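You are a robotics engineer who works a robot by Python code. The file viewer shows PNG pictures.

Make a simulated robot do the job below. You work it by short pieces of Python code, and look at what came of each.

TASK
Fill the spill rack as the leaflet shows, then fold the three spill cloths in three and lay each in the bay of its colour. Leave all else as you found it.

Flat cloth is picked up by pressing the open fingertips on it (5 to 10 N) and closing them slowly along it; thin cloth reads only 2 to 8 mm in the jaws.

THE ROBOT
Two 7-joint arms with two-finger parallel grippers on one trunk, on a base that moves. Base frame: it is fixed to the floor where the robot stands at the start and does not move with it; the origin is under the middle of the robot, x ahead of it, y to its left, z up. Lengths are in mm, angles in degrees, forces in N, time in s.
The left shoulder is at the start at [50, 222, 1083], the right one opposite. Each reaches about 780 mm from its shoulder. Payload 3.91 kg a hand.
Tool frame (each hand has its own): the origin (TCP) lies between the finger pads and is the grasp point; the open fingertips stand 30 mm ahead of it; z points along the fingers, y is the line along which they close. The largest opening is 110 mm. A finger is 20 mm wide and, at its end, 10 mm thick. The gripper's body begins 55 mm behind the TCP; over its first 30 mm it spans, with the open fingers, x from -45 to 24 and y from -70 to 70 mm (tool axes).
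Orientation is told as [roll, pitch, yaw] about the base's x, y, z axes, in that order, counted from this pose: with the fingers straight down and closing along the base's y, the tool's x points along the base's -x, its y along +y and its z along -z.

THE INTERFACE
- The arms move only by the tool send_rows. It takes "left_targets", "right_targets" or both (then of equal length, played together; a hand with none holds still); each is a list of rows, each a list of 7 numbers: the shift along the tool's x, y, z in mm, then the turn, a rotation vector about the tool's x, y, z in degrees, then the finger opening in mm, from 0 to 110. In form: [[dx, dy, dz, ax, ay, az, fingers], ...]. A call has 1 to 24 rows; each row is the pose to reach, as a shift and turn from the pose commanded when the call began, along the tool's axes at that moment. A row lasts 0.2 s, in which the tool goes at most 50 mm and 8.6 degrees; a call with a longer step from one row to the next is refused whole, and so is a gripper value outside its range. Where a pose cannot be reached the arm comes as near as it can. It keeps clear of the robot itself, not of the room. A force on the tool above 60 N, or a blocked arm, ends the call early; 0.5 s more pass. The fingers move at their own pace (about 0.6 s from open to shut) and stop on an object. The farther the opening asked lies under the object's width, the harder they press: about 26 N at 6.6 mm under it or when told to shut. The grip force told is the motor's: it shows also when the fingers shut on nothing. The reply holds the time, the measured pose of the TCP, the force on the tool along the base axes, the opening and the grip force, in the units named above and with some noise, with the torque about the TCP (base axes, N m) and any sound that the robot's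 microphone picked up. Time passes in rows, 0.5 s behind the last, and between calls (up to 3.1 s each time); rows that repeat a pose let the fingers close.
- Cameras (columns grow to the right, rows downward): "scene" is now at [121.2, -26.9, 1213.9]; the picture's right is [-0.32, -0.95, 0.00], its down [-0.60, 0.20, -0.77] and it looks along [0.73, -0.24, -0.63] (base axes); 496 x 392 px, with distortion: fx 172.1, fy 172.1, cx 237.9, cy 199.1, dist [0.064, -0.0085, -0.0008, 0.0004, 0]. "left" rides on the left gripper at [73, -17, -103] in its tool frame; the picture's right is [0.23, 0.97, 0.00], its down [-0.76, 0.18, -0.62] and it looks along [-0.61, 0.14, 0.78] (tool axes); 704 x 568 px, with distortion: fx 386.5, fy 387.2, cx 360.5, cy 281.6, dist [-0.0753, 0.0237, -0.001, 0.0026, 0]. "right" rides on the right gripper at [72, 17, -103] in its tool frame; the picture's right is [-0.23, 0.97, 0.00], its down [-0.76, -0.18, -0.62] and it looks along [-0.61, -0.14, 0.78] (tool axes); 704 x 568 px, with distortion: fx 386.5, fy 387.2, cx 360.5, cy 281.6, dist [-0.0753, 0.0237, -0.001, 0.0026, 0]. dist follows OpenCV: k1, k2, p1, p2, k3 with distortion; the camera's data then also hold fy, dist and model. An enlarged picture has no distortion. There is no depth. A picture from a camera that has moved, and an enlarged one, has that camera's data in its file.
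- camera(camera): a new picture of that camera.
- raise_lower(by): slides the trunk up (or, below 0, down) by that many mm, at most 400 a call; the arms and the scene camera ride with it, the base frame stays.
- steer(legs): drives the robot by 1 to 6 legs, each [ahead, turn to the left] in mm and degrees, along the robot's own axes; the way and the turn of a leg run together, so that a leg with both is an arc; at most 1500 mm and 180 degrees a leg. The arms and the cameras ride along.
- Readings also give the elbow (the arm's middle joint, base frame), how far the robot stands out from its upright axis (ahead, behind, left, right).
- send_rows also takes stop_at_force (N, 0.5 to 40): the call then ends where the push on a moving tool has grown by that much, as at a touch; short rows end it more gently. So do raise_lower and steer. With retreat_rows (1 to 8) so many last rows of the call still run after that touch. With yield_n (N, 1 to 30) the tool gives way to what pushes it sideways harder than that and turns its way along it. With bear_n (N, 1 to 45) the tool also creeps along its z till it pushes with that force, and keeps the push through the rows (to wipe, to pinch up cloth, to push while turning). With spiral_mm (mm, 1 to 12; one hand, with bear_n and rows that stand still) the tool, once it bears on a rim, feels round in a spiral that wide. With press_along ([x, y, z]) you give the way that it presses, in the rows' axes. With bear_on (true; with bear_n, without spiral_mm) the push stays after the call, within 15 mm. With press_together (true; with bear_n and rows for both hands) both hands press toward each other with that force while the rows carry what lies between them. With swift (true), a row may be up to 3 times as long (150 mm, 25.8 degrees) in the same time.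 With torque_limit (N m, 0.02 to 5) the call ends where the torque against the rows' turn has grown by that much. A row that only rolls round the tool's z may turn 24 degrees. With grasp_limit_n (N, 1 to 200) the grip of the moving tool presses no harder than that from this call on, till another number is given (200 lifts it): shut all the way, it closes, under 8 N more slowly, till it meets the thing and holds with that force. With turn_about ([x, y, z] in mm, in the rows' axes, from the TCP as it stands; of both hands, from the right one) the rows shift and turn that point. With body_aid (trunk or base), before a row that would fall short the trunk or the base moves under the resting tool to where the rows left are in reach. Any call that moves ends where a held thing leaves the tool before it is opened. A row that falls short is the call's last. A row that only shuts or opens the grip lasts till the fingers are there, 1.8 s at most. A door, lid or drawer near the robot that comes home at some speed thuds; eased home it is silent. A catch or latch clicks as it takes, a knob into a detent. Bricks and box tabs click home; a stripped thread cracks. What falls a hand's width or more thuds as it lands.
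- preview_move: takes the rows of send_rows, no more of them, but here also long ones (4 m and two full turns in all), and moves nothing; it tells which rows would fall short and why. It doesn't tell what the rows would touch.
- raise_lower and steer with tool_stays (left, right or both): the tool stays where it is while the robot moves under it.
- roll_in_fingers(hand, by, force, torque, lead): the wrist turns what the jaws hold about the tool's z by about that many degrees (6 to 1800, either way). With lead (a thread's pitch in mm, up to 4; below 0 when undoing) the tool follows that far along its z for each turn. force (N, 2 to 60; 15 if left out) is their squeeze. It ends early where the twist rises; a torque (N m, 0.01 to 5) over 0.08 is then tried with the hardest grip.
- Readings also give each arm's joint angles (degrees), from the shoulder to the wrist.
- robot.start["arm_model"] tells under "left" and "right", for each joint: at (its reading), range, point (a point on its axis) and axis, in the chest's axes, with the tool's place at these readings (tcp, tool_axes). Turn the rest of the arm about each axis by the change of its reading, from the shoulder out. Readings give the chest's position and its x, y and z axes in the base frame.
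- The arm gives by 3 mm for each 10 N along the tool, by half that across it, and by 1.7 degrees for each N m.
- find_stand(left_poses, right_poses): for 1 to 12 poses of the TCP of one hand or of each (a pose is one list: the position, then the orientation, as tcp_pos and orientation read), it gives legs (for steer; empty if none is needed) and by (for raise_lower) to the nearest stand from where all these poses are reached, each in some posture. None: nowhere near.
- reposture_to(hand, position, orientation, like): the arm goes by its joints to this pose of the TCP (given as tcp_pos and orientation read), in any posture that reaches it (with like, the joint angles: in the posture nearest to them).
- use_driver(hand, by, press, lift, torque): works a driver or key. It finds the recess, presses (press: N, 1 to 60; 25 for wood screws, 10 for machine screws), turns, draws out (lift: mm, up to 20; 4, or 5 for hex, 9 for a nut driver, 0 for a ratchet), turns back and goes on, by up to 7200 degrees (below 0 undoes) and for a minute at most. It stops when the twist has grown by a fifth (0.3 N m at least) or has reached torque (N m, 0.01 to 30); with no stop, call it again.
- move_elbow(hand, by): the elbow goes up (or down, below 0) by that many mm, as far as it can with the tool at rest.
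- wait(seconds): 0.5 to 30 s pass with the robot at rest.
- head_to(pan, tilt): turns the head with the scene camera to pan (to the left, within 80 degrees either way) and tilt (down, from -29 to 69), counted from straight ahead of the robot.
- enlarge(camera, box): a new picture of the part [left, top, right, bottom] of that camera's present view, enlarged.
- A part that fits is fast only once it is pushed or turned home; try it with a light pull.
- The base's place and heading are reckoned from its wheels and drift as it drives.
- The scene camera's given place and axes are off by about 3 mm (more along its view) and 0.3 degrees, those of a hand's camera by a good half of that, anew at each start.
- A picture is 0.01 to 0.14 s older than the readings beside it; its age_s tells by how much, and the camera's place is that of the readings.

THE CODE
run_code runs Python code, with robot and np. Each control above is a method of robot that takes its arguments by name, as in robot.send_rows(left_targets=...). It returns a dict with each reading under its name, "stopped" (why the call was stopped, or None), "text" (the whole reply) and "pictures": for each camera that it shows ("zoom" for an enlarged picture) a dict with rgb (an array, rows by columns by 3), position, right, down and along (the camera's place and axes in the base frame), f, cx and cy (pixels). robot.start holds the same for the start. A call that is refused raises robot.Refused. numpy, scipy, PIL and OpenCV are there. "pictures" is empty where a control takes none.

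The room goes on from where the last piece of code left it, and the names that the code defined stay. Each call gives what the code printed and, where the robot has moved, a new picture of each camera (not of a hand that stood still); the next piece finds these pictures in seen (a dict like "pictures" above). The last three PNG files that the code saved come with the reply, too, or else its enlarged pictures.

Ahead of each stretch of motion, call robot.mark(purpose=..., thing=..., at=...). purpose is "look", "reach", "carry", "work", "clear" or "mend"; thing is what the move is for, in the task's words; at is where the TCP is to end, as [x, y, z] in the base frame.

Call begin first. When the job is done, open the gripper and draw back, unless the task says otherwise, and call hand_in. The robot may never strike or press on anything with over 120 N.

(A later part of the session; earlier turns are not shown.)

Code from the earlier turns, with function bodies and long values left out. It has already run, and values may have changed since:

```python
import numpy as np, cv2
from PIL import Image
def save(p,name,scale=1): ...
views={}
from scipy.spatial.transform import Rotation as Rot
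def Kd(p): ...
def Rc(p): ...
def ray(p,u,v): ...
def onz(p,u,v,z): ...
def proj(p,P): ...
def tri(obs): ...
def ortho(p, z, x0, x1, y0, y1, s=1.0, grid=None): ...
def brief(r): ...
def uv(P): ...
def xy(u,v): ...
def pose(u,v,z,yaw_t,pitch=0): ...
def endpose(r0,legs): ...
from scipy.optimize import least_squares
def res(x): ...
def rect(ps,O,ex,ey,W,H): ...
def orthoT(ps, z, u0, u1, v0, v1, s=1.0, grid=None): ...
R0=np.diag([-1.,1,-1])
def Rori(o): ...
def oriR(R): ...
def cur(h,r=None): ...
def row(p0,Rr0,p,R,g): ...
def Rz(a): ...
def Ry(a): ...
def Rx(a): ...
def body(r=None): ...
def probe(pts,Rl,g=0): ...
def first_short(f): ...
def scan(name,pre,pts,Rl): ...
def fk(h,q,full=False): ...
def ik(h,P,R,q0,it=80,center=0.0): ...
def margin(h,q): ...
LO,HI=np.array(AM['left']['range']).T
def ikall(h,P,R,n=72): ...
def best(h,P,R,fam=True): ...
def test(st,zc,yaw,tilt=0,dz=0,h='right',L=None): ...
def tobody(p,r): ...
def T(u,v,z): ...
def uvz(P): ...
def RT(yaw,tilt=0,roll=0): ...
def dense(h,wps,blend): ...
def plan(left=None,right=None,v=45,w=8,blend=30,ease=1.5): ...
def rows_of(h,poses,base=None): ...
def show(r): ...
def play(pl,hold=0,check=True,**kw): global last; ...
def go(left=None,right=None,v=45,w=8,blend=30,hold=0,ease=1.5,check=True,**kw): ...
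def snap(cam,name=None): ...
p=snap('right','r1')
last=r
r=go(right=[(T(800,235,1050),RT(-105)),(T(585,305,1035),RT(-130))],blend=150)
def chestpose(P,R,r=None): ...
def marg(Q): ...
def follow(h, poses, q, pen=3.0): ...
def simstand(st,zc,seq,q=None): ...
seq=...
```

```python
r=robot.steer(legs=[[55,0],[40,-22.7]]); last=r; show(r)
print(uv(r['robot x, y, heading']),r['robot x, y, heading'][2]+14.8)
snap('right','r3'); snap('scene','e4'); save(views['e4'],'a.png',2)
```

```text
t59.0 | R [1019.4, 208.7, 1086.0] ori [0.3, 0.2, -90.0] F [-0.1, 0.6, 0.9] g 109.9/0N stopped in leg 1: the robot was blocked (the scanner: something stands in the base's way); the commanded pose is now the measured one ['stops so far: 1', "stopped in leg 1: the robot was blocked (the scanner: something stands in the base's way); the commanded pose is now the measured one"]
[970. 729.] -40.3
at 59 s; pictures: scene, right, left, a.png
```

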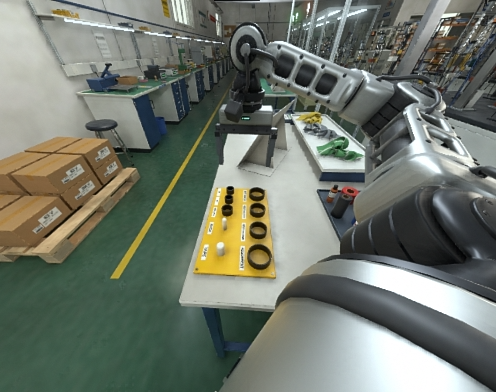

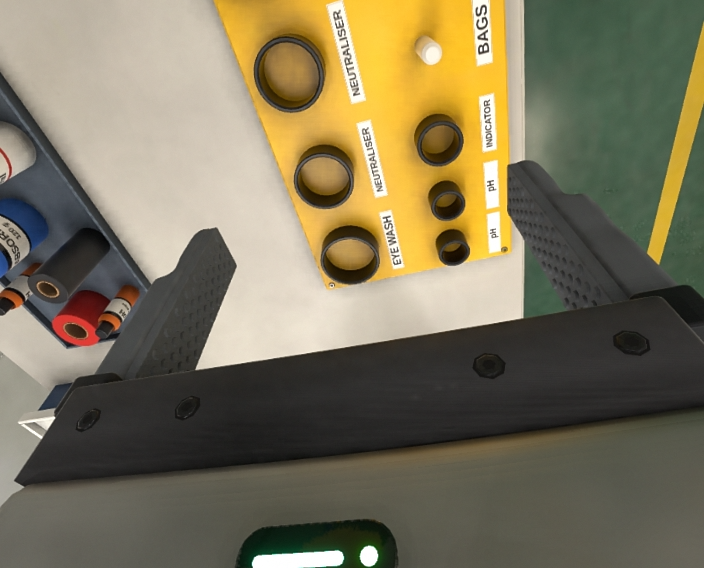

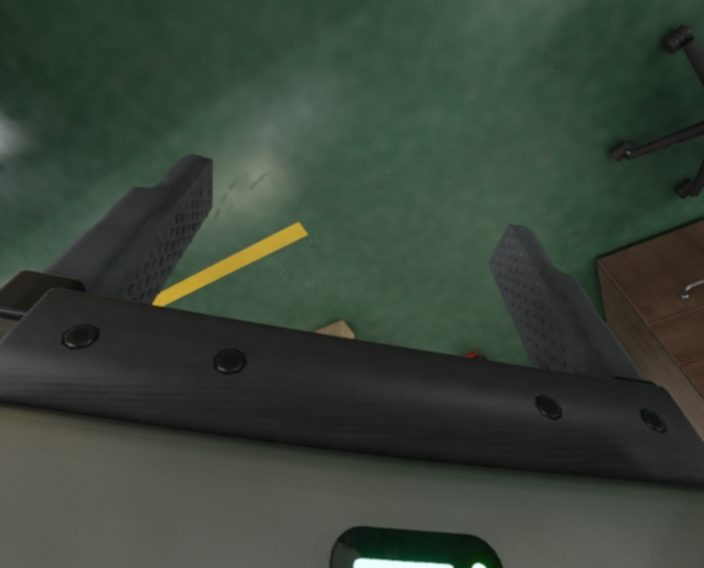

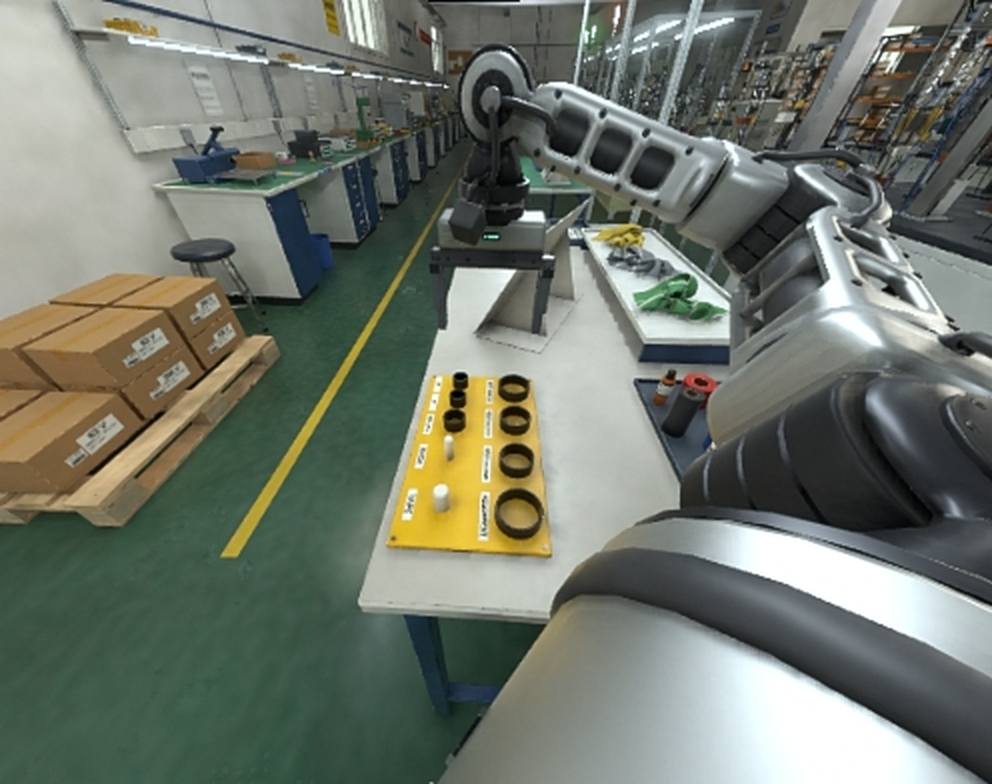

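```python
r=robot.steer(legs=[[0,-18]]); last=r; show(r)
print(uv(r['robot x, y, heading']),r['robot x, y, heading'][2]+14.8)
snap('right','r4'); snap('scene','e5'); save(views['e5'],'a.png',2)
```

```text
t60.8 | R [857.9, 218.2, 1085.0] ori [0.2, 0.2, -107.9] F [-0.4, -0.4, 0.0] g 109.9/0N  ['stops so far: 1']
[969. 725.] -58.400000000000006
at 61 s; pictures: scene, right, left, a.png
```

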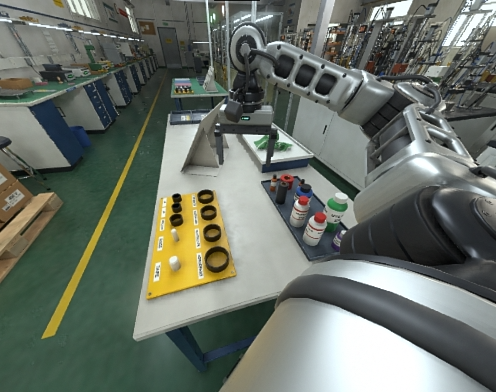

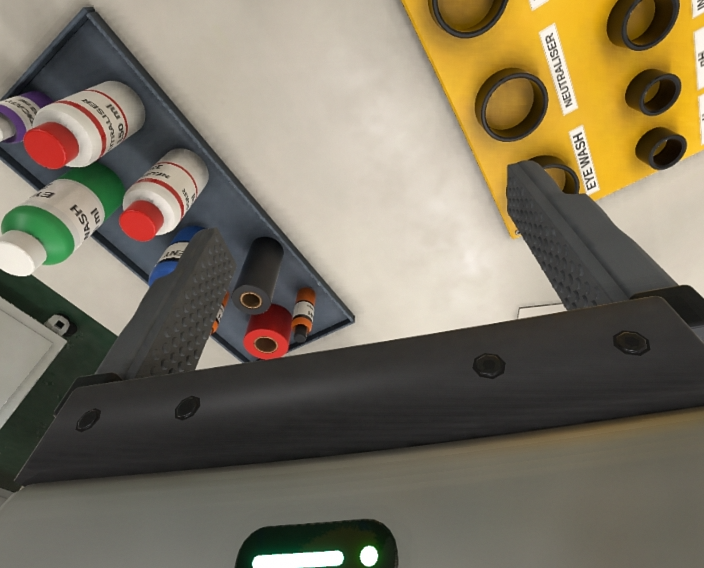

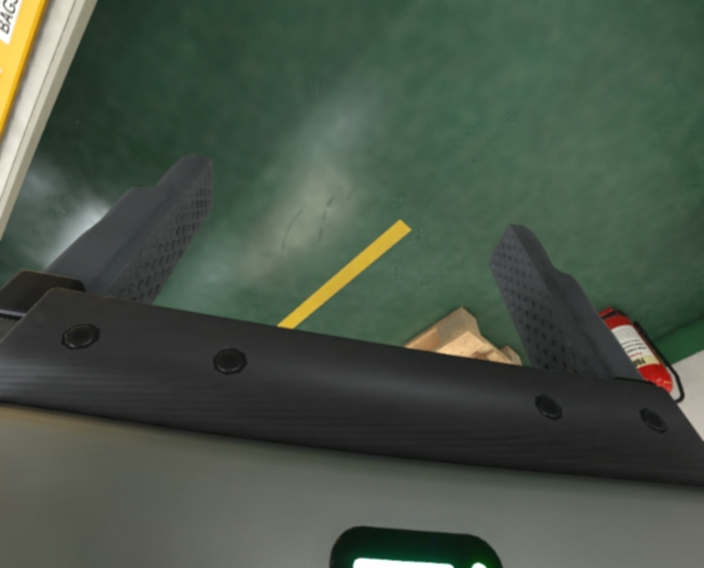

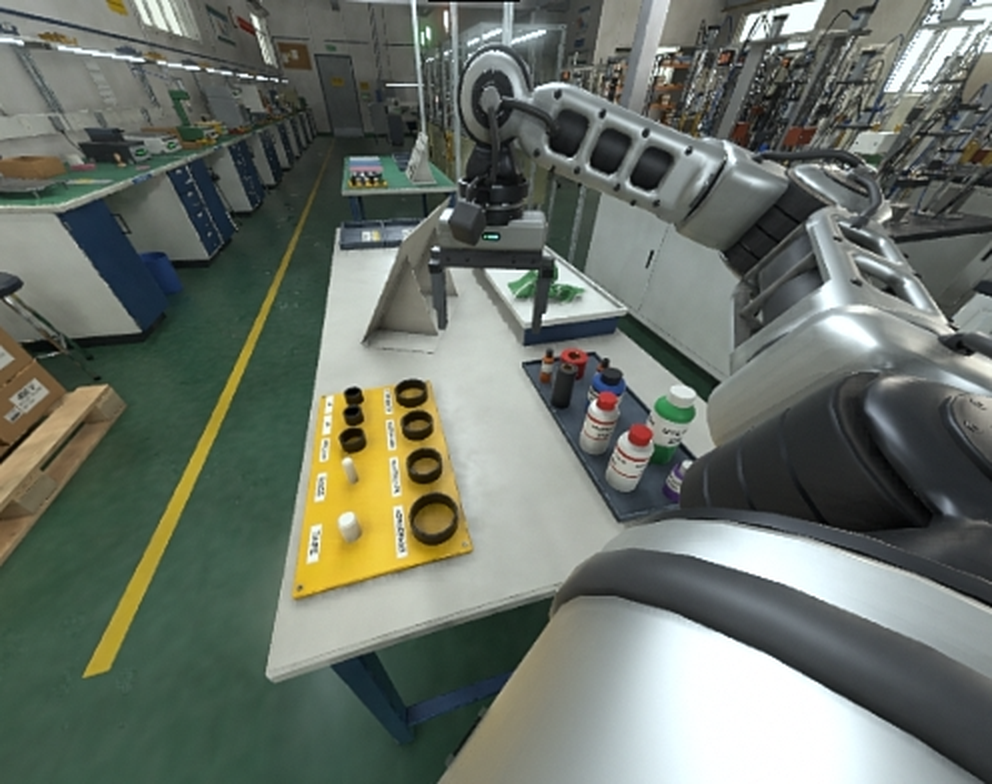

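```python
def zoom(cam,box,name=None):
    p=robot.enlarge(camera=cam,box=[int(b) for b in box])['pictures']['zoom']
    if cam!='scene': p['tcp']=cur(cam)
    if name: views[name]=p
    return p
zoom('scene',[255,168,372,262],'e5t'); zoom('scene',[125,182,275,302],'e5r'); zoom('right',[0,60,380,370],'r4t'); zoom('right',[400,0,704,245],'r4r')
save(views['e5t'],'a.png',2)
r=go(right=[(T(580,300,1035),RT(-130))])
p=snap('right','r5'); print(r['right_joint angles'],uvz(r['right_elbow']),r['robot x, y, heading'],r['chest position'])
save(p,'b.png',1.6)
```

```text
t63.0 | R [578.1, 300.0, 1034.9] ori [0.0, 0.2, -129.9] F [0.4, 0.7, -0.5] g 109.9/0N  ["right joints allow a turn about the tool's z of: [310.0, -50.0]", 'stops so far: 1']
[79.2, 128.1, -70.9, 112.5, -79.5, 97.1, -122.2] [ 512.6  580.4 1189.1] [1122.3, 453.1, -73.2] [1121.9, 455.7, 1148.5]
at 63 s; pictures: scene, right, a.png, b.png
```

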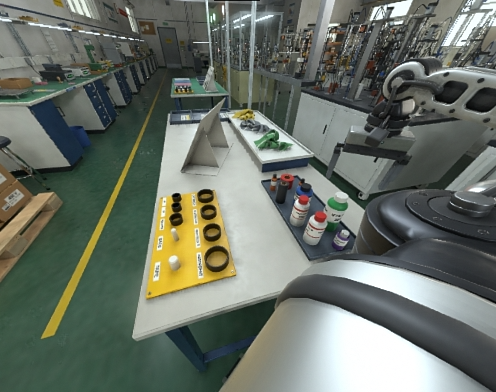

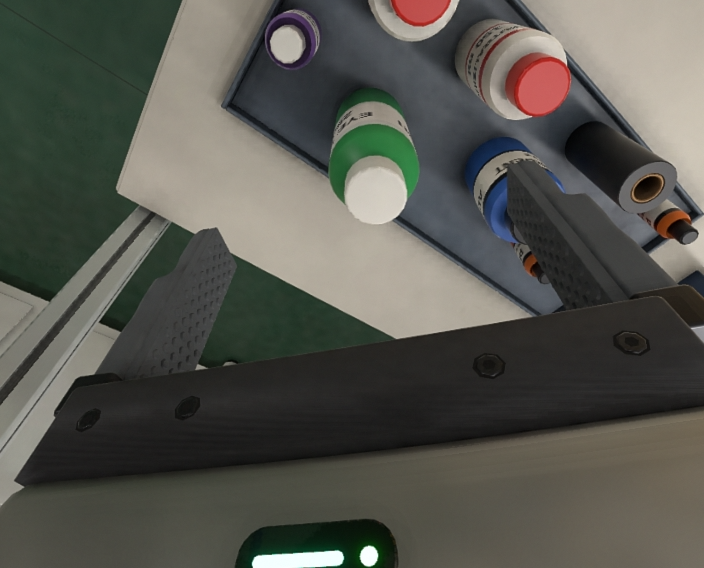

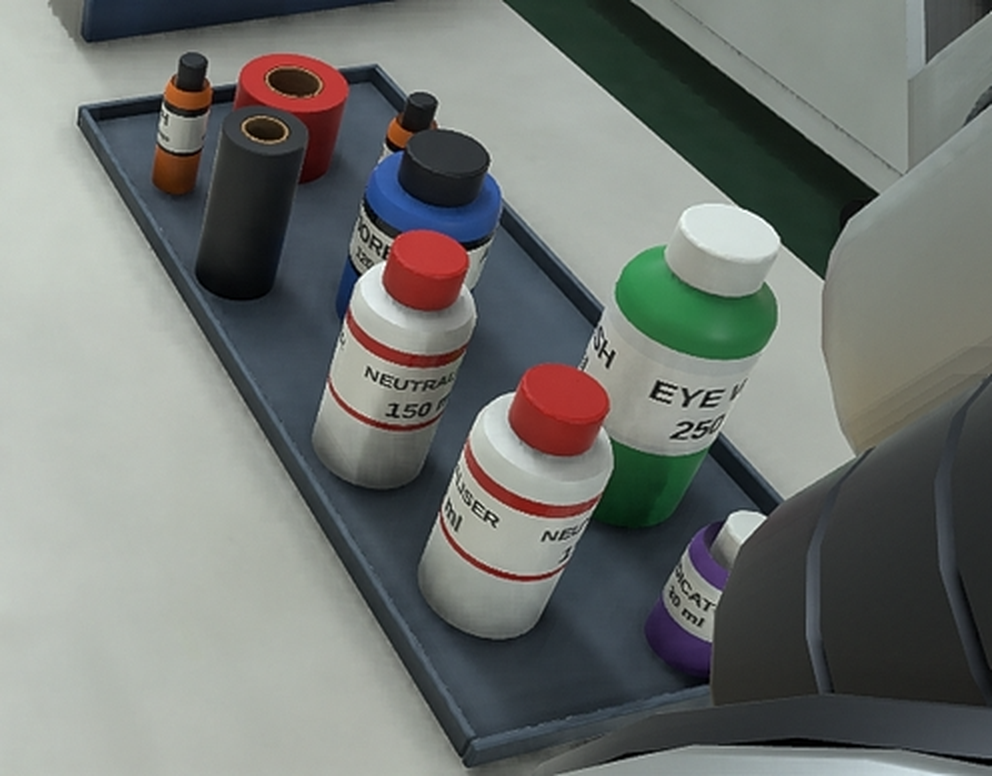

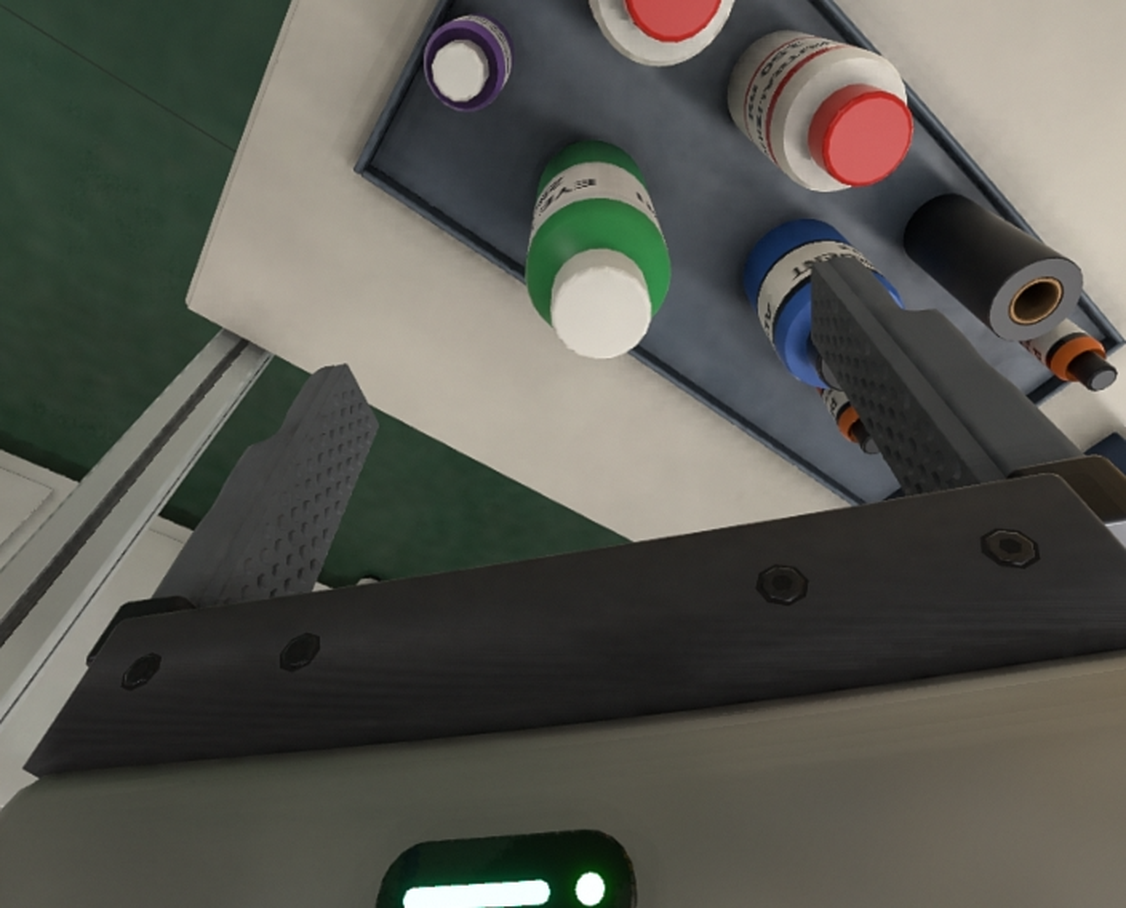

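```python
zoom('right',[240,0,704,300],'r5t'); zoom('scene',[255,168,372,262],'e6t'); zoom('scene',[125,182,275,302],'e6r')
save(views['r4t'],'a.png',1.6); save(views['r5t'],'b.png',1.6); save(views['e6t'],'c.png',2)
e5t=views['e5t']; r4=views['r4']; r5=views['r5']
obs=dict(eye=[(e5t,730/2,234/2),(r4,14,257),(r5,601/1.6,314/1.6)],
 n1=[(e5t,430/2,255/2),(r4,138,223),(r5,869/1.6,139/1.6)],
 n2=[(e5t,562/2,394/2),(r4,44,147)],
 bag=[(e5t,265/2,129/2),(r4,252,300),(r5,1036/1.6,300/1.6)],
 tape=[(e5t,293/2,82/2),(r4,266,344)],
 p2=[(e5t,193/2,61/2),(r5,1102/1.6,379/1.6)])
for k,o in obs.items():
    X,e=tri(o); print(k,uvz(X),e)
```

```text
eye [568.7 281.  943.8] [1.5, 1.3, 1.4]
n1 [663.1 242.2 919.7] [2.1, 1.8, 1.5]
n2 [660.  322.6 924.1] [0.9, 0.9]
bag [670.9 117.9 895.4] [2.8, 1.0, 2.0]
tape [615.2  39.1 865.7] [0.1, 0.1]
p2 [671.4  34.6 881.4] [2.4, 2.4]
at 63 s; pictures: a.png, b.png, c.png
```

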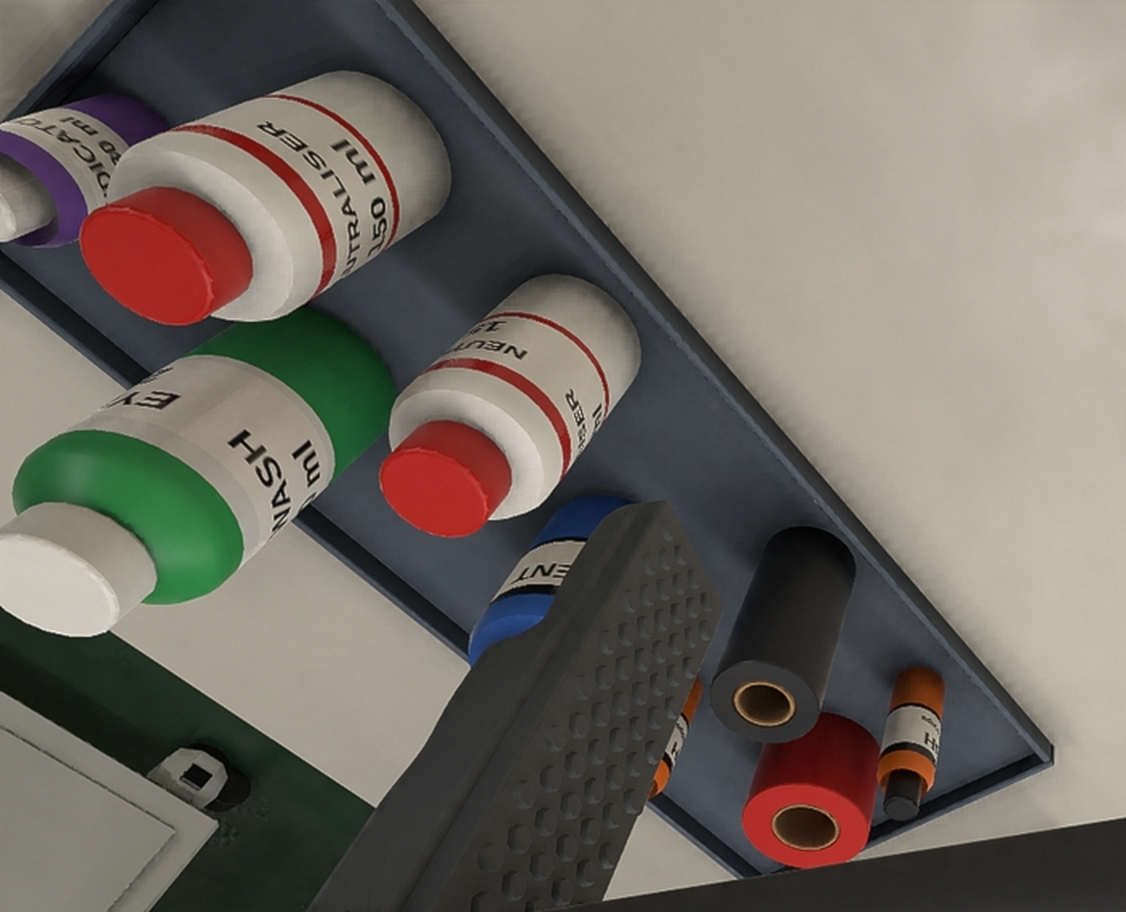

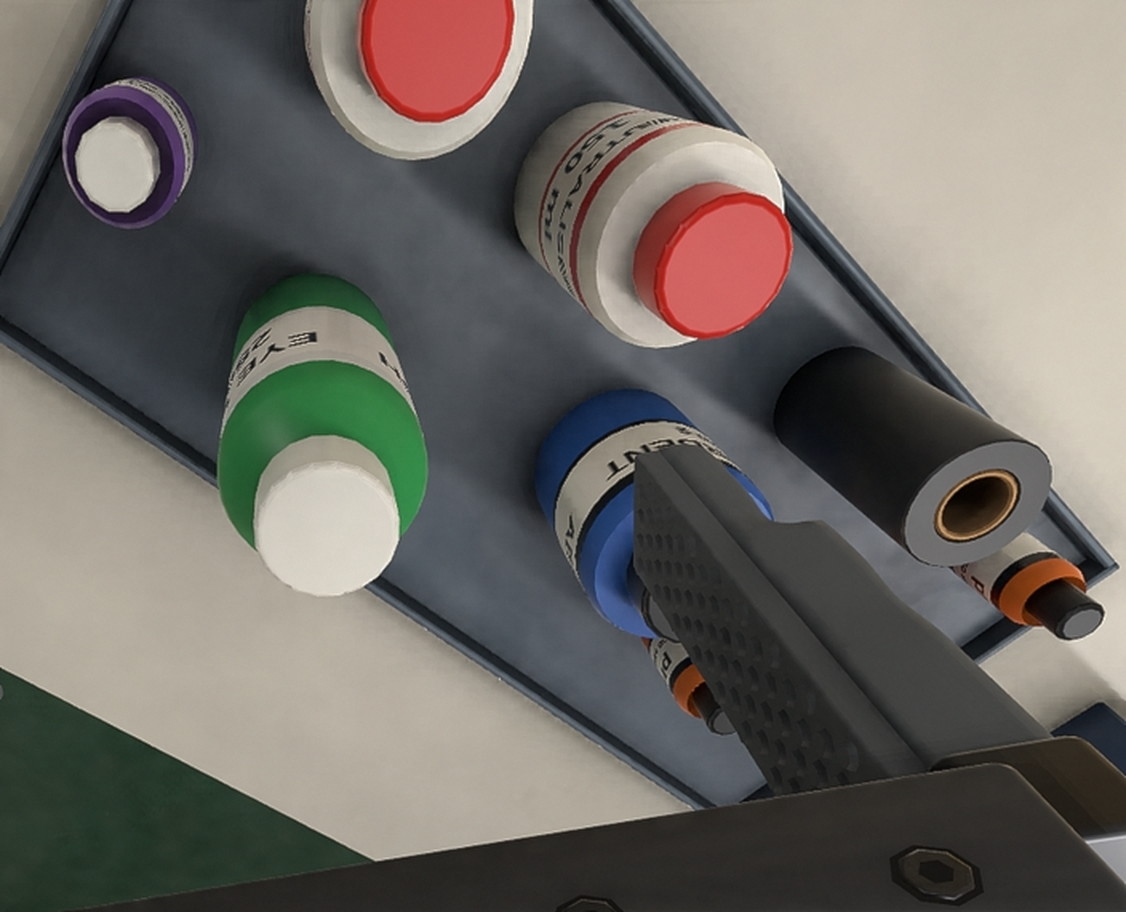

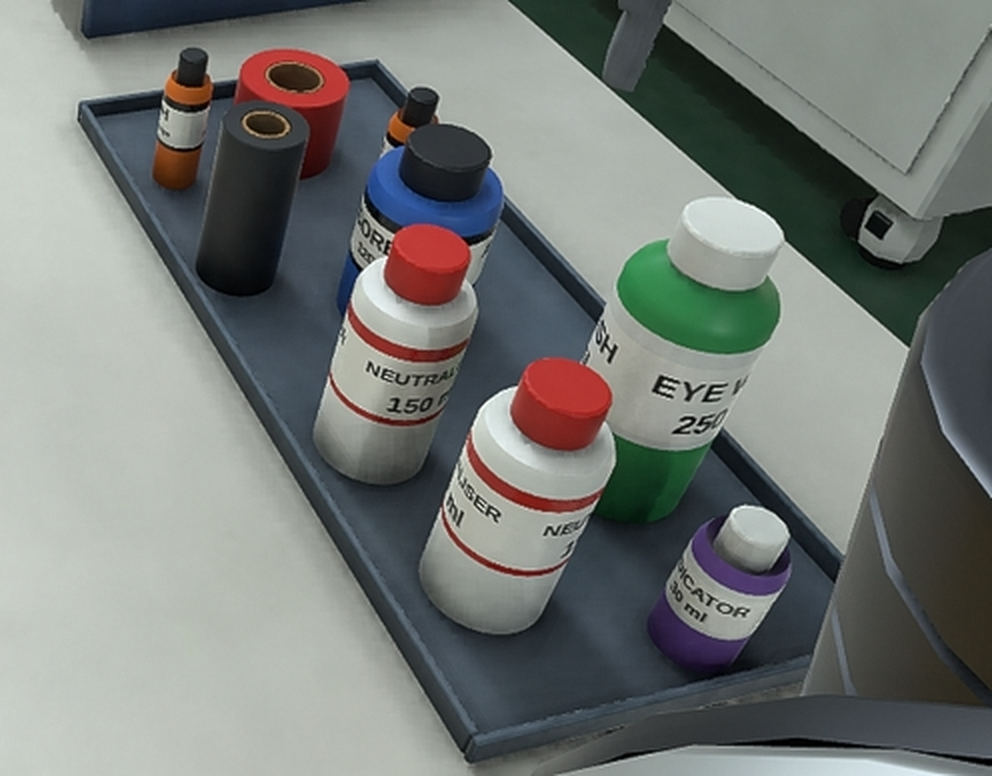

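```python
from scipy.ndimage import map_coordinates
views['r1z']=views['r1z'][0] if isinstance(views['r1z'],list) else views['r1z']
VW=dict(e3z=('s','A'),e3r=('r','A'),r1z=('r','A'),r1b=('r','A'),r3=('r','B'),r4r=('r','C'),r4t=('r','C'),r5t=('r','C'),e5r=('s','C'),e6r=('s','C'),e5t=('s','C'),e6t=('s','C'))
cal=dict(r=np.zeros(6),s=np.zeros(6),l=np.zeros(6)); stand=dict(A=np.zeros(3),B=np.zeros(3),C=np.zeros(3))
def fix(p,cam,st=None,cal_=None):
    c=(cal_ or cal)[cam]; R=Rc(p); q=dict(p)
    pos=np.array(p['position'])+R@c[:3]; R=R@Rot.from_rotvec(np.radians(c[3:])).as_matrix()
    if st is not None:
        O=T(850,200,0); Z=Rz(st[2]); pos=O+Z@(pos-O)+np.array([st[0],st[1],0]); R=Z@R
    q['position']=pos; q['right'],q['down'],q['along']=R.T; return q
e3z=views['e3z']
rings={}
for k,(a,b,R_) in dict(eye=(638,160,33),n1=(638,276,29),n2=(640,427,29),ab=(643,623,36),p1=(417,134,16),p2=(403,198,16),ind=(385,278,21)).items():
    X=onz(e3z,a/2,b/2,841); rings[k]=np.array([X[0],X[1],R_,R_-4.]); print(k,uvz(X))
zt=dict(top=841.,bot=816.)
def circ(c,R,z,a): return np.stack([c[0]+R*np.cos(a),c[1]+R*np.sin(a),np.full(len(a),z)],1)
def ring_edges(p,g,ztop,zbot,srch):
    im=p['rgb'].astype(float); Y=im[...,0]-im[...,2]; H,W=Y.shape; out=[]
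    cam=np.array(p['position']); d=cam[:2]-g[:2]; a0=np.arctan2(d[1],d[0])
    for kind,R,z,ac,span,sg in (('ot',g[2],ztop,a0+np.pi,75,1),('ob',g[2],zbot,a0,70,1),('it',g[3],ztop,a0,50,-1),('ib',g[3],zbot,a0+np.pi,40,-1)):
        a=ac+np.radians(np.arange(-span,span+1,8.))
        q=proj(p,circ(g,R,z,a)); t=proj(p,circ(g,R,z,a+0.01))-q; n=np.c_[t[:,1],-t[:,0]]; n/=np.linalg.norm(n,axis=1)[:,None]+1e-9
        o=proj(p,circ(g,R+sg,z,a))-q; n*=np.sign((n*o).sum(1))[:,None]
        sc=p['f']/np.linalg.norm(cam-[*g[:2],z]); s=np.arange(-srch*sc-3,srch*sc+3,0.25)
        for i in range(len(a)):
            pts=q[i]+s[:,None]*n[i]
            if pts.min()<1 or pts[:,0].max()>W-2 or pts[:,1].max()>H-2: continue
            y=map_coordinates(Y,[pts[:,1],pts[:,0]],order=1); gr=np.gradient(np.convolve(y,np.ones(5)/5,'same')); gr[:9]=0; gr[-9:]=0
            j=gr.argmax()
            if j<9 or j>len(s)-10: continue
            lo_,hi_=y[j-8],y[j+8]
            if lo_>35 or hi_<70: continue
            w=np.clip(gr[j-5:j+6],0,None)**2; sj=(w*s[j-5:j+6]).sum()/w.sum()
            out.append((kind,a[i],q[i]+sj*n[i],n[i]))
    return out
def draw_rings(p,name,s=2):
    im=cv2.resize(np.ascontiguousarray(p['rgb']),None,fx=s,fy=s,interpolation=cv2.INTER_CUBIC); a=np.linspace(0,2*np.pi,60)
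    for g in rings.values():
        for R,z in ((g[2],zt['top']),(g[3],zt['top']),(g[2],zt['bot'])):
            q=(proj(p,circ(g,R,z,a))+0.5)*s-0.5
            if q.min()>-3000: cv2.polylines(im,[(q*16).astype(np.int32)],True,(0,255,255),1,cv2.LINE_AA,4)
    Image.fromarray(im).save(name)
draw_rings(views['r1z'],'a.png',1.5); draw_rings(views['e6r'],'b.png'); draw_rings(views['r4r'],'c.png',1.5)
```

```text
eye [972.5  41.1 841. ]
n1 [971.  138.3 841. ]
n2 [968.8 237.3 841. ]
ab [966.4 334.5 841. ]
p1 [1087.    25.4  841. ]
p2 [1085.6   84.7  841. ]
ind [1084.3  149.1  841. ]
at 63 s; pictures: a.png, b.png, c.png
```

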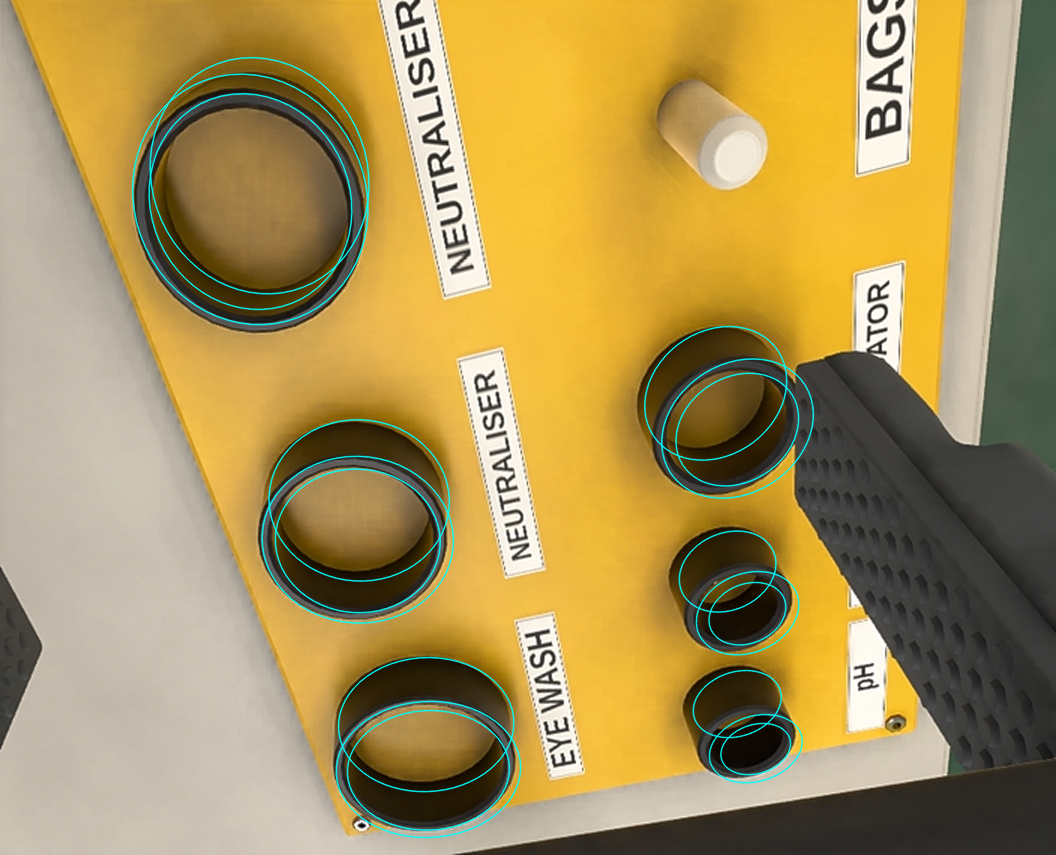

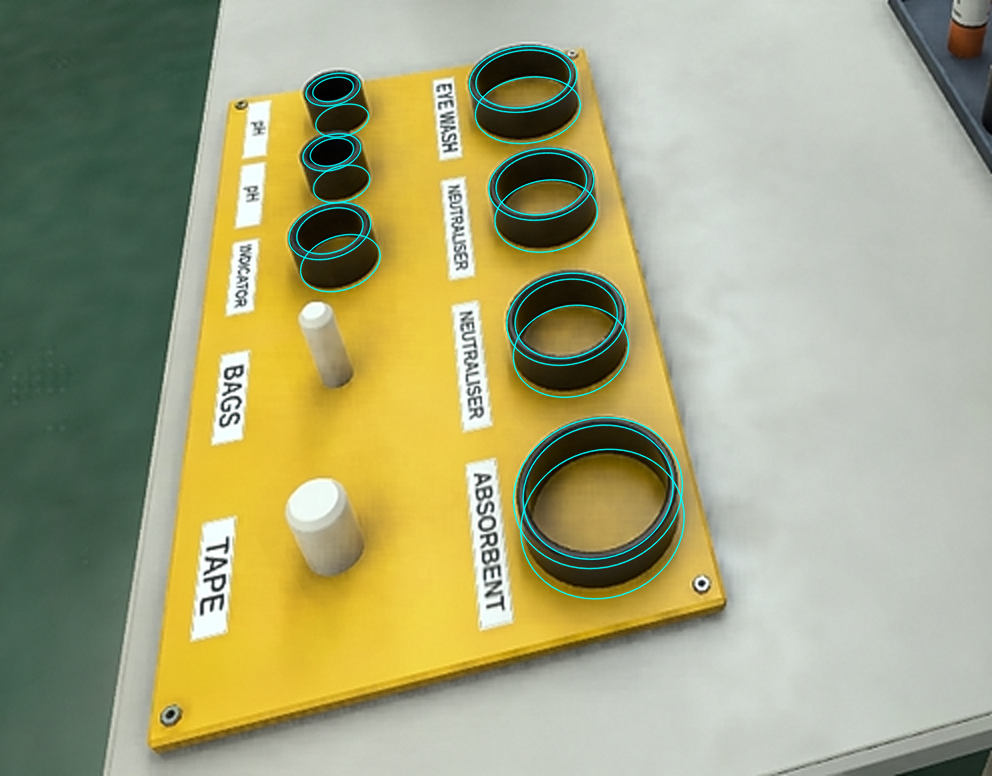

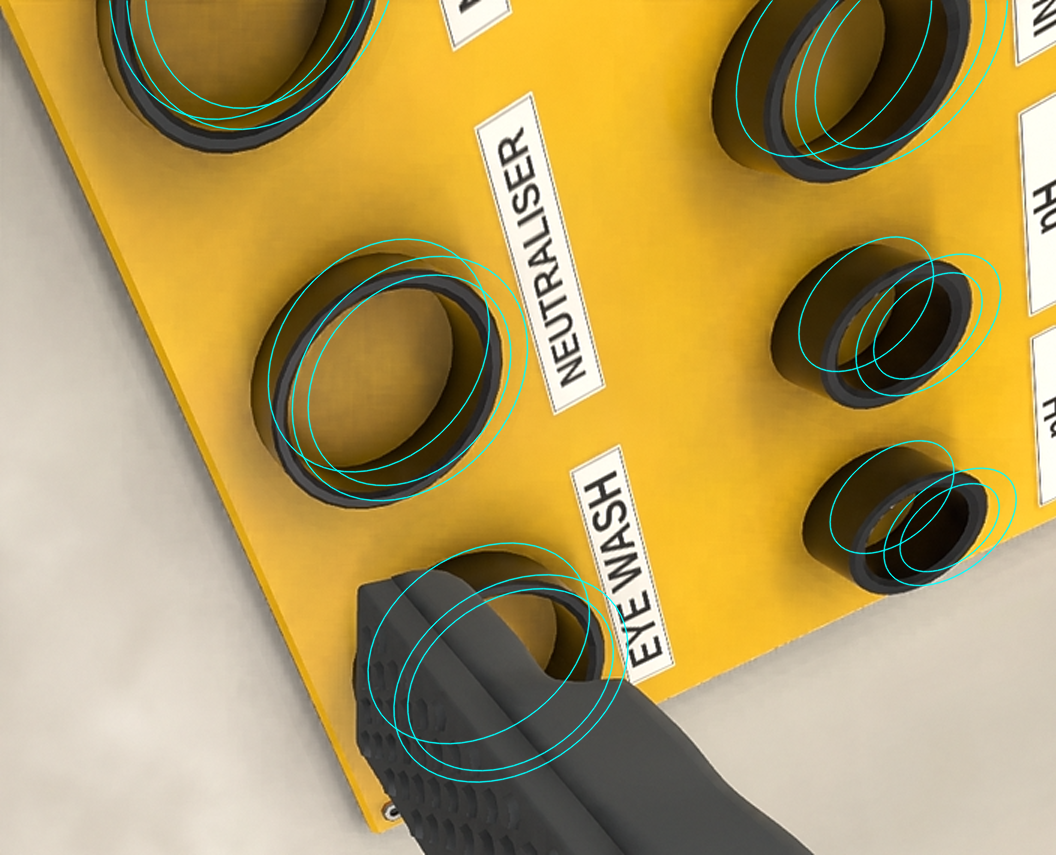

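```python
MP={'r5t':(1.6,dict(eye=(326,528),n1=(724,265),bag=(977,505),p2=(1080,619),ind=(114,165),tc=(1116,567))),
'r4t':(1.6,dict(n2=(147,264),n1=(436,489),bag=(765,704),tape=(806,827),p2=(900,808),eye=(52,585),tc=(1052,748))),
'e6t':(2,dict(eye=(734,226),n1=(431,249),n2=(566,387),ab=(449,147),ind=(760,525),bag=(266,124),tape=(294,77),p2=(193,55),p1=(422,96),tc=(79,102))),
'e5t':(2,dict(eye=(730,233),n1=(429,254),n2=(563,393),bag=(265,129),tape=(293,82),p2=(193,60))),
'r1z':(1.5,dict(bagpeg=(737,157),FL=(896,722),FR=(361,824))),
'e6r':(2,dict(bagpeg=(315,311),tapepeg=(315,497),FL=(240,104),FR=(572,53),NL=(171,715),NR=(702,583))),
'e3z':(2,dict(bagpeg=(354,351),tapepeg=(315,549),FL=(313,141),FR=(702,155),NL=(116,742))),
'e3r':(1,dict(tapepeg=(328,132),bagpeg=(276,215),NL=(418,108),FL=(244,339),FR=(93,271))),
'r1b':(1,dict(bagpeg=(461,73),FL=(523,259),FR=(352,293))),
'r3':(1,dict(bagpeg=(431,55),FL=(504,249),FR=(331,285))),
'r4r':(1.5,dict(FR=(391,811)))}
def mobs():
    O={}
    for vn,(s,d) in MP.items():
        for k,(a,b) in d.items(): O.setdefault(k,[]).append((vn,(a+.5)/s-.5,(b+.5)/s-.5))
    return {k:o for k,o in O.items() if len(o)>1}
pts={k:tri([(views[v],a,b) for v,a,b in o])[0] for k,o in mobs().items()}
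vjit={}
def fv(vn):
    cam,st=VW[vn]; p=fix(views[vn],cam,stand[st])
    if vn in vjit: p=fix(p,'j',None,{'j':vjit[vn]})
    return p
def ring_edges(p,g,ztop,zbot,srch):
    im=p['rgb'].astype(float); Y=im[...,0]-im[...,2]; H,W=Y.shape; out=[]
    cam=np.array(p['position']); d=cam[:2]-g[:2]; a0=np.arctan2(d[1],d[0])
    for kind,R,z,ac,span,sg in (('ot',g[2],ztop,a0+np.pi,75,1),('ob',g[2],zbot,a0,70,1),('it',g[3],ztop,a0,40,-1),('ib',g[3],zbot,a0+np.pi,32,-1)):
        a=ac+np.radians(np.arange(-span,span+1,8.))
        q=proj(p,circ(g,R,z,a)); t=proj(p,circ(g,R,z,a+0.01))-q; n=np.c_[t[:,1],-t[:,0]]; n/=np.linalg.norm(n,axis=1)[:,None]+1e-9
        o=proj(p,circ(g,R+sg,z,a))-q; n*=np.sign((n*o).sum(1))[:,None]
        sc=p['f']/np.linalg.norm(cam-[*g[:2],z]); s=np.arange(-srch*sc-3,srch*sc+3,0.25)
        for i in range(len(a)):
            ps=q[i]+s[:,None]*n[i]
            if ps.min()<1 or ps[:,0].max()>W-2 or ps[:,1].max()>H-2: continue
            y=map_coordinates(Y,[ps[:,1],ps[:,0]],order=1); gr=np.gradient(np.convolve(y,np.ones(5)/5,'same')); gr[:9]=0; gr[-9:]=0
            j=gr.argmax()
            if j<10 or j>len(s)-11: continue
            lo_,hi_=y[j-8],y[j+8]
            if lo_>65 or hi_-lo_<40: continue
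            w=np.clip(gr[j-5:j+6],0,None)**2; sj=(w*s[j-5:j+6]).sum()/w.sum()
            out.append((kind,a[i],q[i]+sj*n[i],n[i]))
    return out
def BA(srch,ringviews,free_stands=('A','B'),cams=('r','s')):
    O=mobs(); E={}
    for k,o in O.items():
        if k not in pts: pts[k]=tri([(fv(v),a,b) for v,a,b in o])[0]
    for vn in ringviews:
        p=fv(vn)
        for k,g in rings.items():
            e=ring_edges(p,g,zt['top'],zt['bot'],srch)
            if len(e)>5: E[vn,k]=(np.array([x[0][0]=='o' for x in e]),np.array([x[0][1]=='t' for x in e]),np.array([x[1] for x in e]),np.array([x[2] for x in e]),np.array([x[3] for x in e]))
    for vn in VW: vjit.setdefault(vn,np.zeros(6))
    blocks=[(cal,c) for c in cams]+[(stand,s) for s in free_stands]+[(rings,k) for k in rings]+[(pts,k) for k in O]+[(vjit,v) for v in VW]
    x0=np.concatenate([d[k] for d,k in blocks]+[[zt['top'],zt['bot']]])
    def unpack(x):
        i=0
        for d,k in blocks: n=len(d[k]); d[k]=x[i:i+n].copy(); i+=n
        zt['top'],zt['bot']=x[i:]
    def res(x):
        unpack(x); F={vn:fv(vn) for vn in VW}; r=[]
        for (vn,k),(o,t,a,m,n) in E.items():
            g=rings[k]; R=np.where(o,g[2],g[3]); P=np.c_[g[0]+R*np.cos(a),g[1]+R*np.sin(a),np.where(t,zt['top'],zt['bot'])]
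            r.append(((proj(F[vn],P)-m)*n).sum(1)/1.0)
        for k,o in O.items():
            for vn,a,b in o: r.append((proj(F[vn],pts[k])[0]-[a,b])/0.8)
        r.append(cal['r']/[1.5,1.5,1.5,.17,.17,.17]); r.append(cal['s']/[2.5,2.5,4,.3,.3,.3])
        for s in free_stands: r.append(stand[s]/[8,8,1])
        for v in VW: r.append(vjit[v]/[.3,.3,.3,.04,.04,.04])
        return np.concatenate(r)
    s=least_squares(res,x0,loss='soft_l1',x_scale=1.0,max_nfev=15); unpack(s.x)
    print('rms',np.sqrt(np.mean(s.fun**2)).round(2),len(s.fun)); return s
RV=['e3z','e3r','r1z','r1b','r3','r4r','e5r','e6r']
s=BA(0.1,[]); 
for sr in (4,2,1): s=BA(sr,RV)
print({k:v.round(2) for k,v in cal.items()},{k:v.round(2) for k,v in stand.items()},zt)
for k,g in rings.items(): print(k,uvz([*g[:2],0])[:2],g[2:].round(1))
for k,X in pts.items(): print(k,uvz(X))
print({k:np.abs(v).max().round(2) for k,v in vjit.items()})
draw_rings(fv('r1z'),'a.png',1.5); draw_rings(fv('e6r'),'b.png'); draw_rings(fv('r4r'),'c.png',1.5)
```

```text
rms 1.19 194
rms 0.81 2297
rms 0.39 2372
rms 0.33 2367
{'r': array([-1.1 ,  0.3 ,  0.18, -0.17,  0.13,  0.1 ]), 's': array([ 1.35, -0.53,  2.3 , -0.29,  0.29, -0.05]), 'l': array([0., 0., 0., 0., 0., 0.])} {'A': array([-0.54,  0.45, -0.07]), 'B': array([ 0.18,  1.05, -0.05]), 'C': array([0., 0., 0.])} {'top': np.float64(833.973454963712), 'bot': np.float64(810.823005590115)}
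eye [968.   36.8] [33.2 29.3]
n1 [966.2 134.8] [29.3 25.3]
n2 [964.4 232.7] [29.2 25.2]
ab [962.6 330.7] [34.7 30.8]
p1 [1083.3   20.9] [17.2 13.3]
p2 [1082.1   80.9] [17.3 13.3]
ind [1080.9  145.9] [21.3 17.3]
eye [565.8 281.  942.6]
n1 [660.6 241.9 918.5]
bag [668.4 117.9 894.7]
p2 [669.7  39.9 883.9]
ind [587.2 362.9 874.3]
tc [699.6 -29.5 813.4]
n2 [654.1 321.8 919.5]
tape [601.   26.3 852. ]
bagpeg [1079.3  225.5  859.4]
FL [1144.9   -3.9  811.7]
FR [932.2  -9.3 810.8]
tapepeg [1076.8  321.4  851.5]
NL [1136.9  378.3  813.1]
{'e3z': np.float64(0.1), 'e3r': np.float64(0.2), 'r1z': np.float64(0.77), 'r1b': np.float64(0.3), 'r3': np.float64(0.54), 'r4r': np.float64(0.1), 'r4t': np.float64(0.07), 'r5t': np.float64(0.07), 'e5r': np.float64(0.06), 'e6r': np.float64(0.06), 'e5t': np.float64(0.04), 'e6t': np.float64(0.04)}
at 63 s; pictures: a.png, b.png, c.png
```

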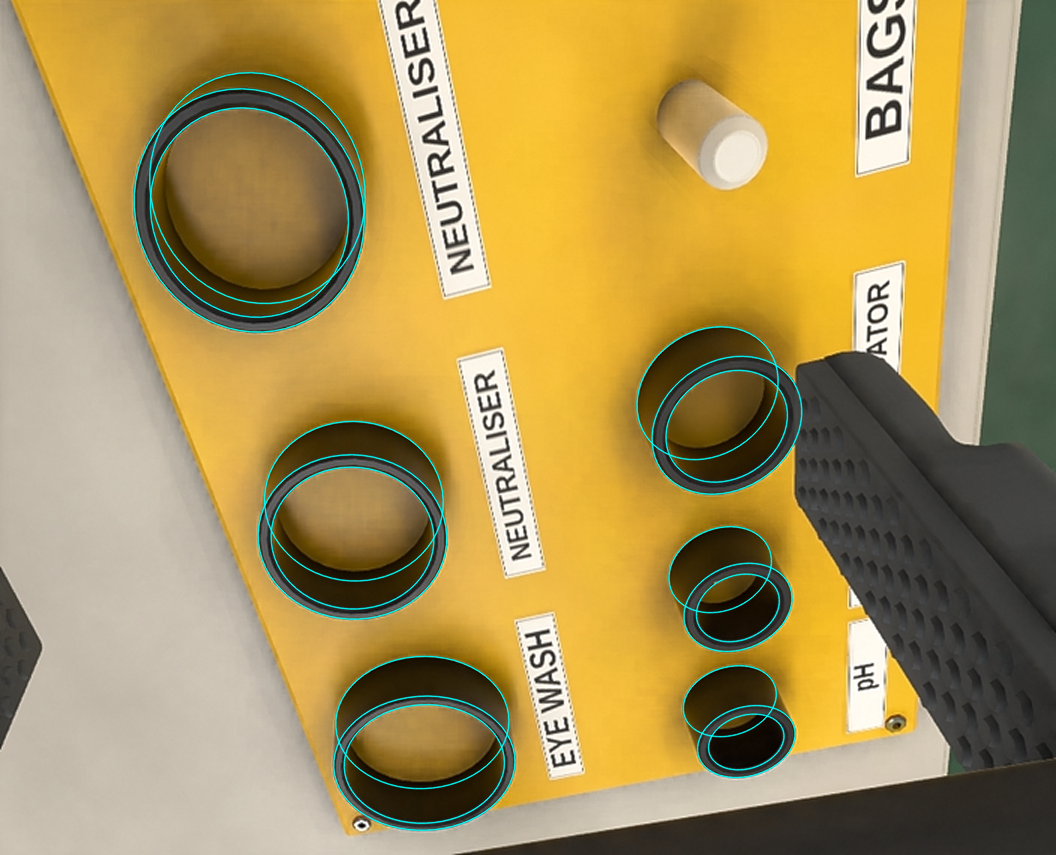

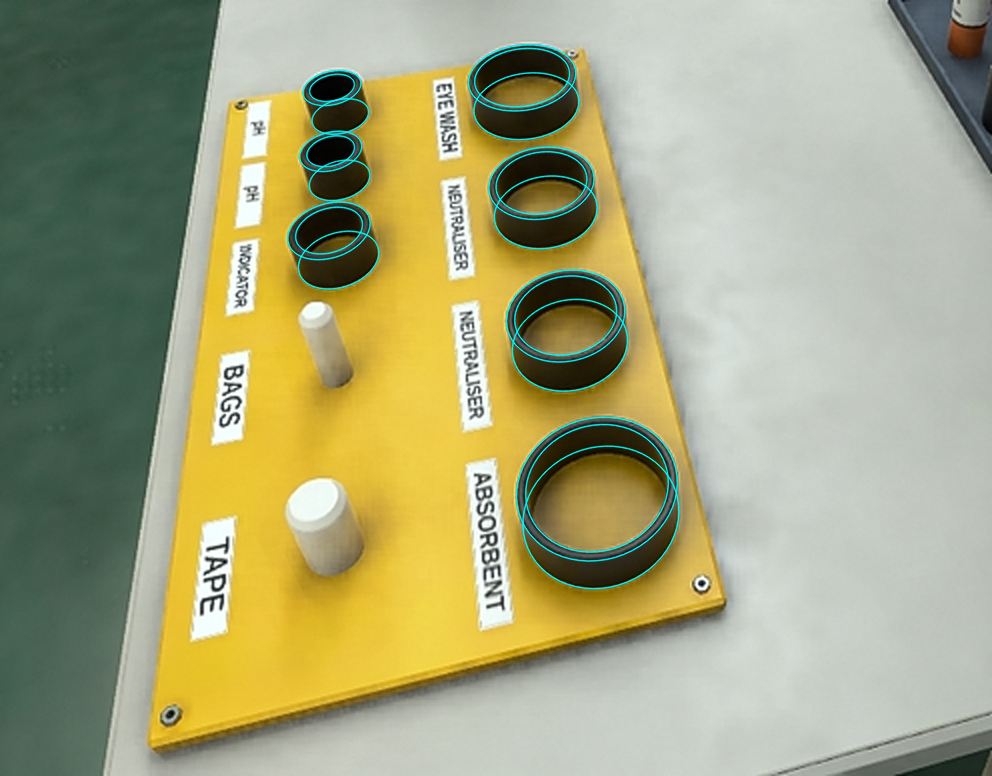

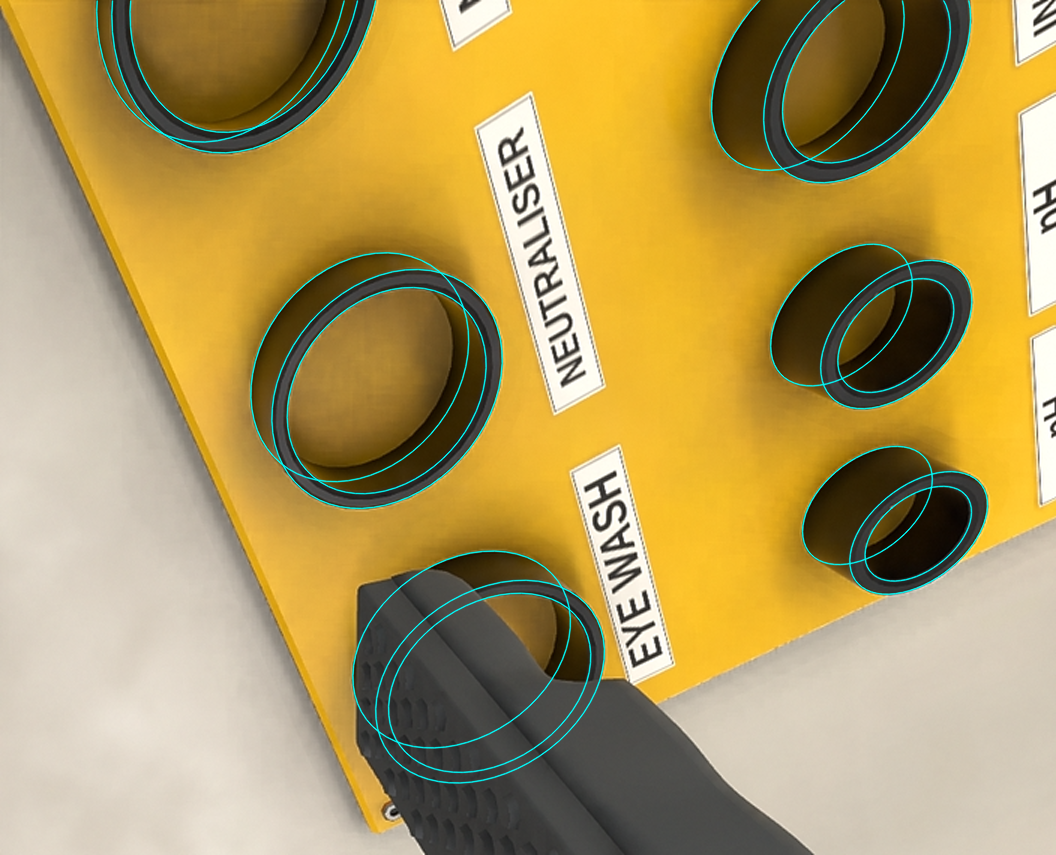

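```python
def overlay(p,name,circles=(),lines=(),s=1.6,col=(0,255,255)):
    im=cv2.resize(np.ascontiguousarray(p['rgb']),None,fx=s,fy=s,interpolation=cv2.INTER_CUBIC); a=np.linspace(0,2*np.pi,60)
    for P in [circ(c,R,z,a) for c,R,z in circles]+[np.array(l,float) for l in lines]:
        q=(proj(p,P)+0.5)*s-0.5
        if q.min()>-3000 and q.max()<6000: cv2.polylines(im,[(q*16).astype(np.int32)],False,col,1,cv2.LINE_AA,4)
    if name: Image.fromarray(im).save(name)
    return im
pts['ab']=onz(fv('e6t'),448.5/2,146.5/2,903); pts['p1']=onz(fv('e6t'),421.5/2,95.5/2,pts['p2'][2])
print(uvz(pts['ab']),uvz(pts['p1']))
IT=dict(eye=(27,805,912,16),n1=(23,805,893,14),n2=(23,805,893,14),ab=(28.5,805,878,18),p1=(11,805,870,6),p2=(11,805,870,6),ind=(15,805,860,9),bag=(19,805,894.7,9),tape=(28,805,852,14))
def itemcircles(keys=None):
    C=[]
    for k in keys or IT:
        R,z0,z1,rc=IT[k]; C+=[(pts[k],R,z0),(pts[k],R,z1),(pts[k],rc,pts[k][2])]
    return C
def fingers(tcp,g):
    P,R=tcp; return [[P+R@np.array(x) for x in [(10,sg*g/2,-20),(10,sg*g/2,30),(-10,sg*g/2,30),(-10,sg*g/2,-20)]] for sg in (1,-1)]
overlay(fv('r5t'),'a.png',itemcircles(),fingers(views['r5t']['tcp'],109.9)); overlay(fv('r4t'),'b.png',itemcircles(),fingers(views['r4t']['tcp'],109.9)); overlay(fv('e6t'),'c.png',itemcircles(),s=2.2);
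```

```text
[603.1 164.1 903. ] [575.1 100.1 883.9]
at 63 s; pictures: a.png, b.png, c.png
```

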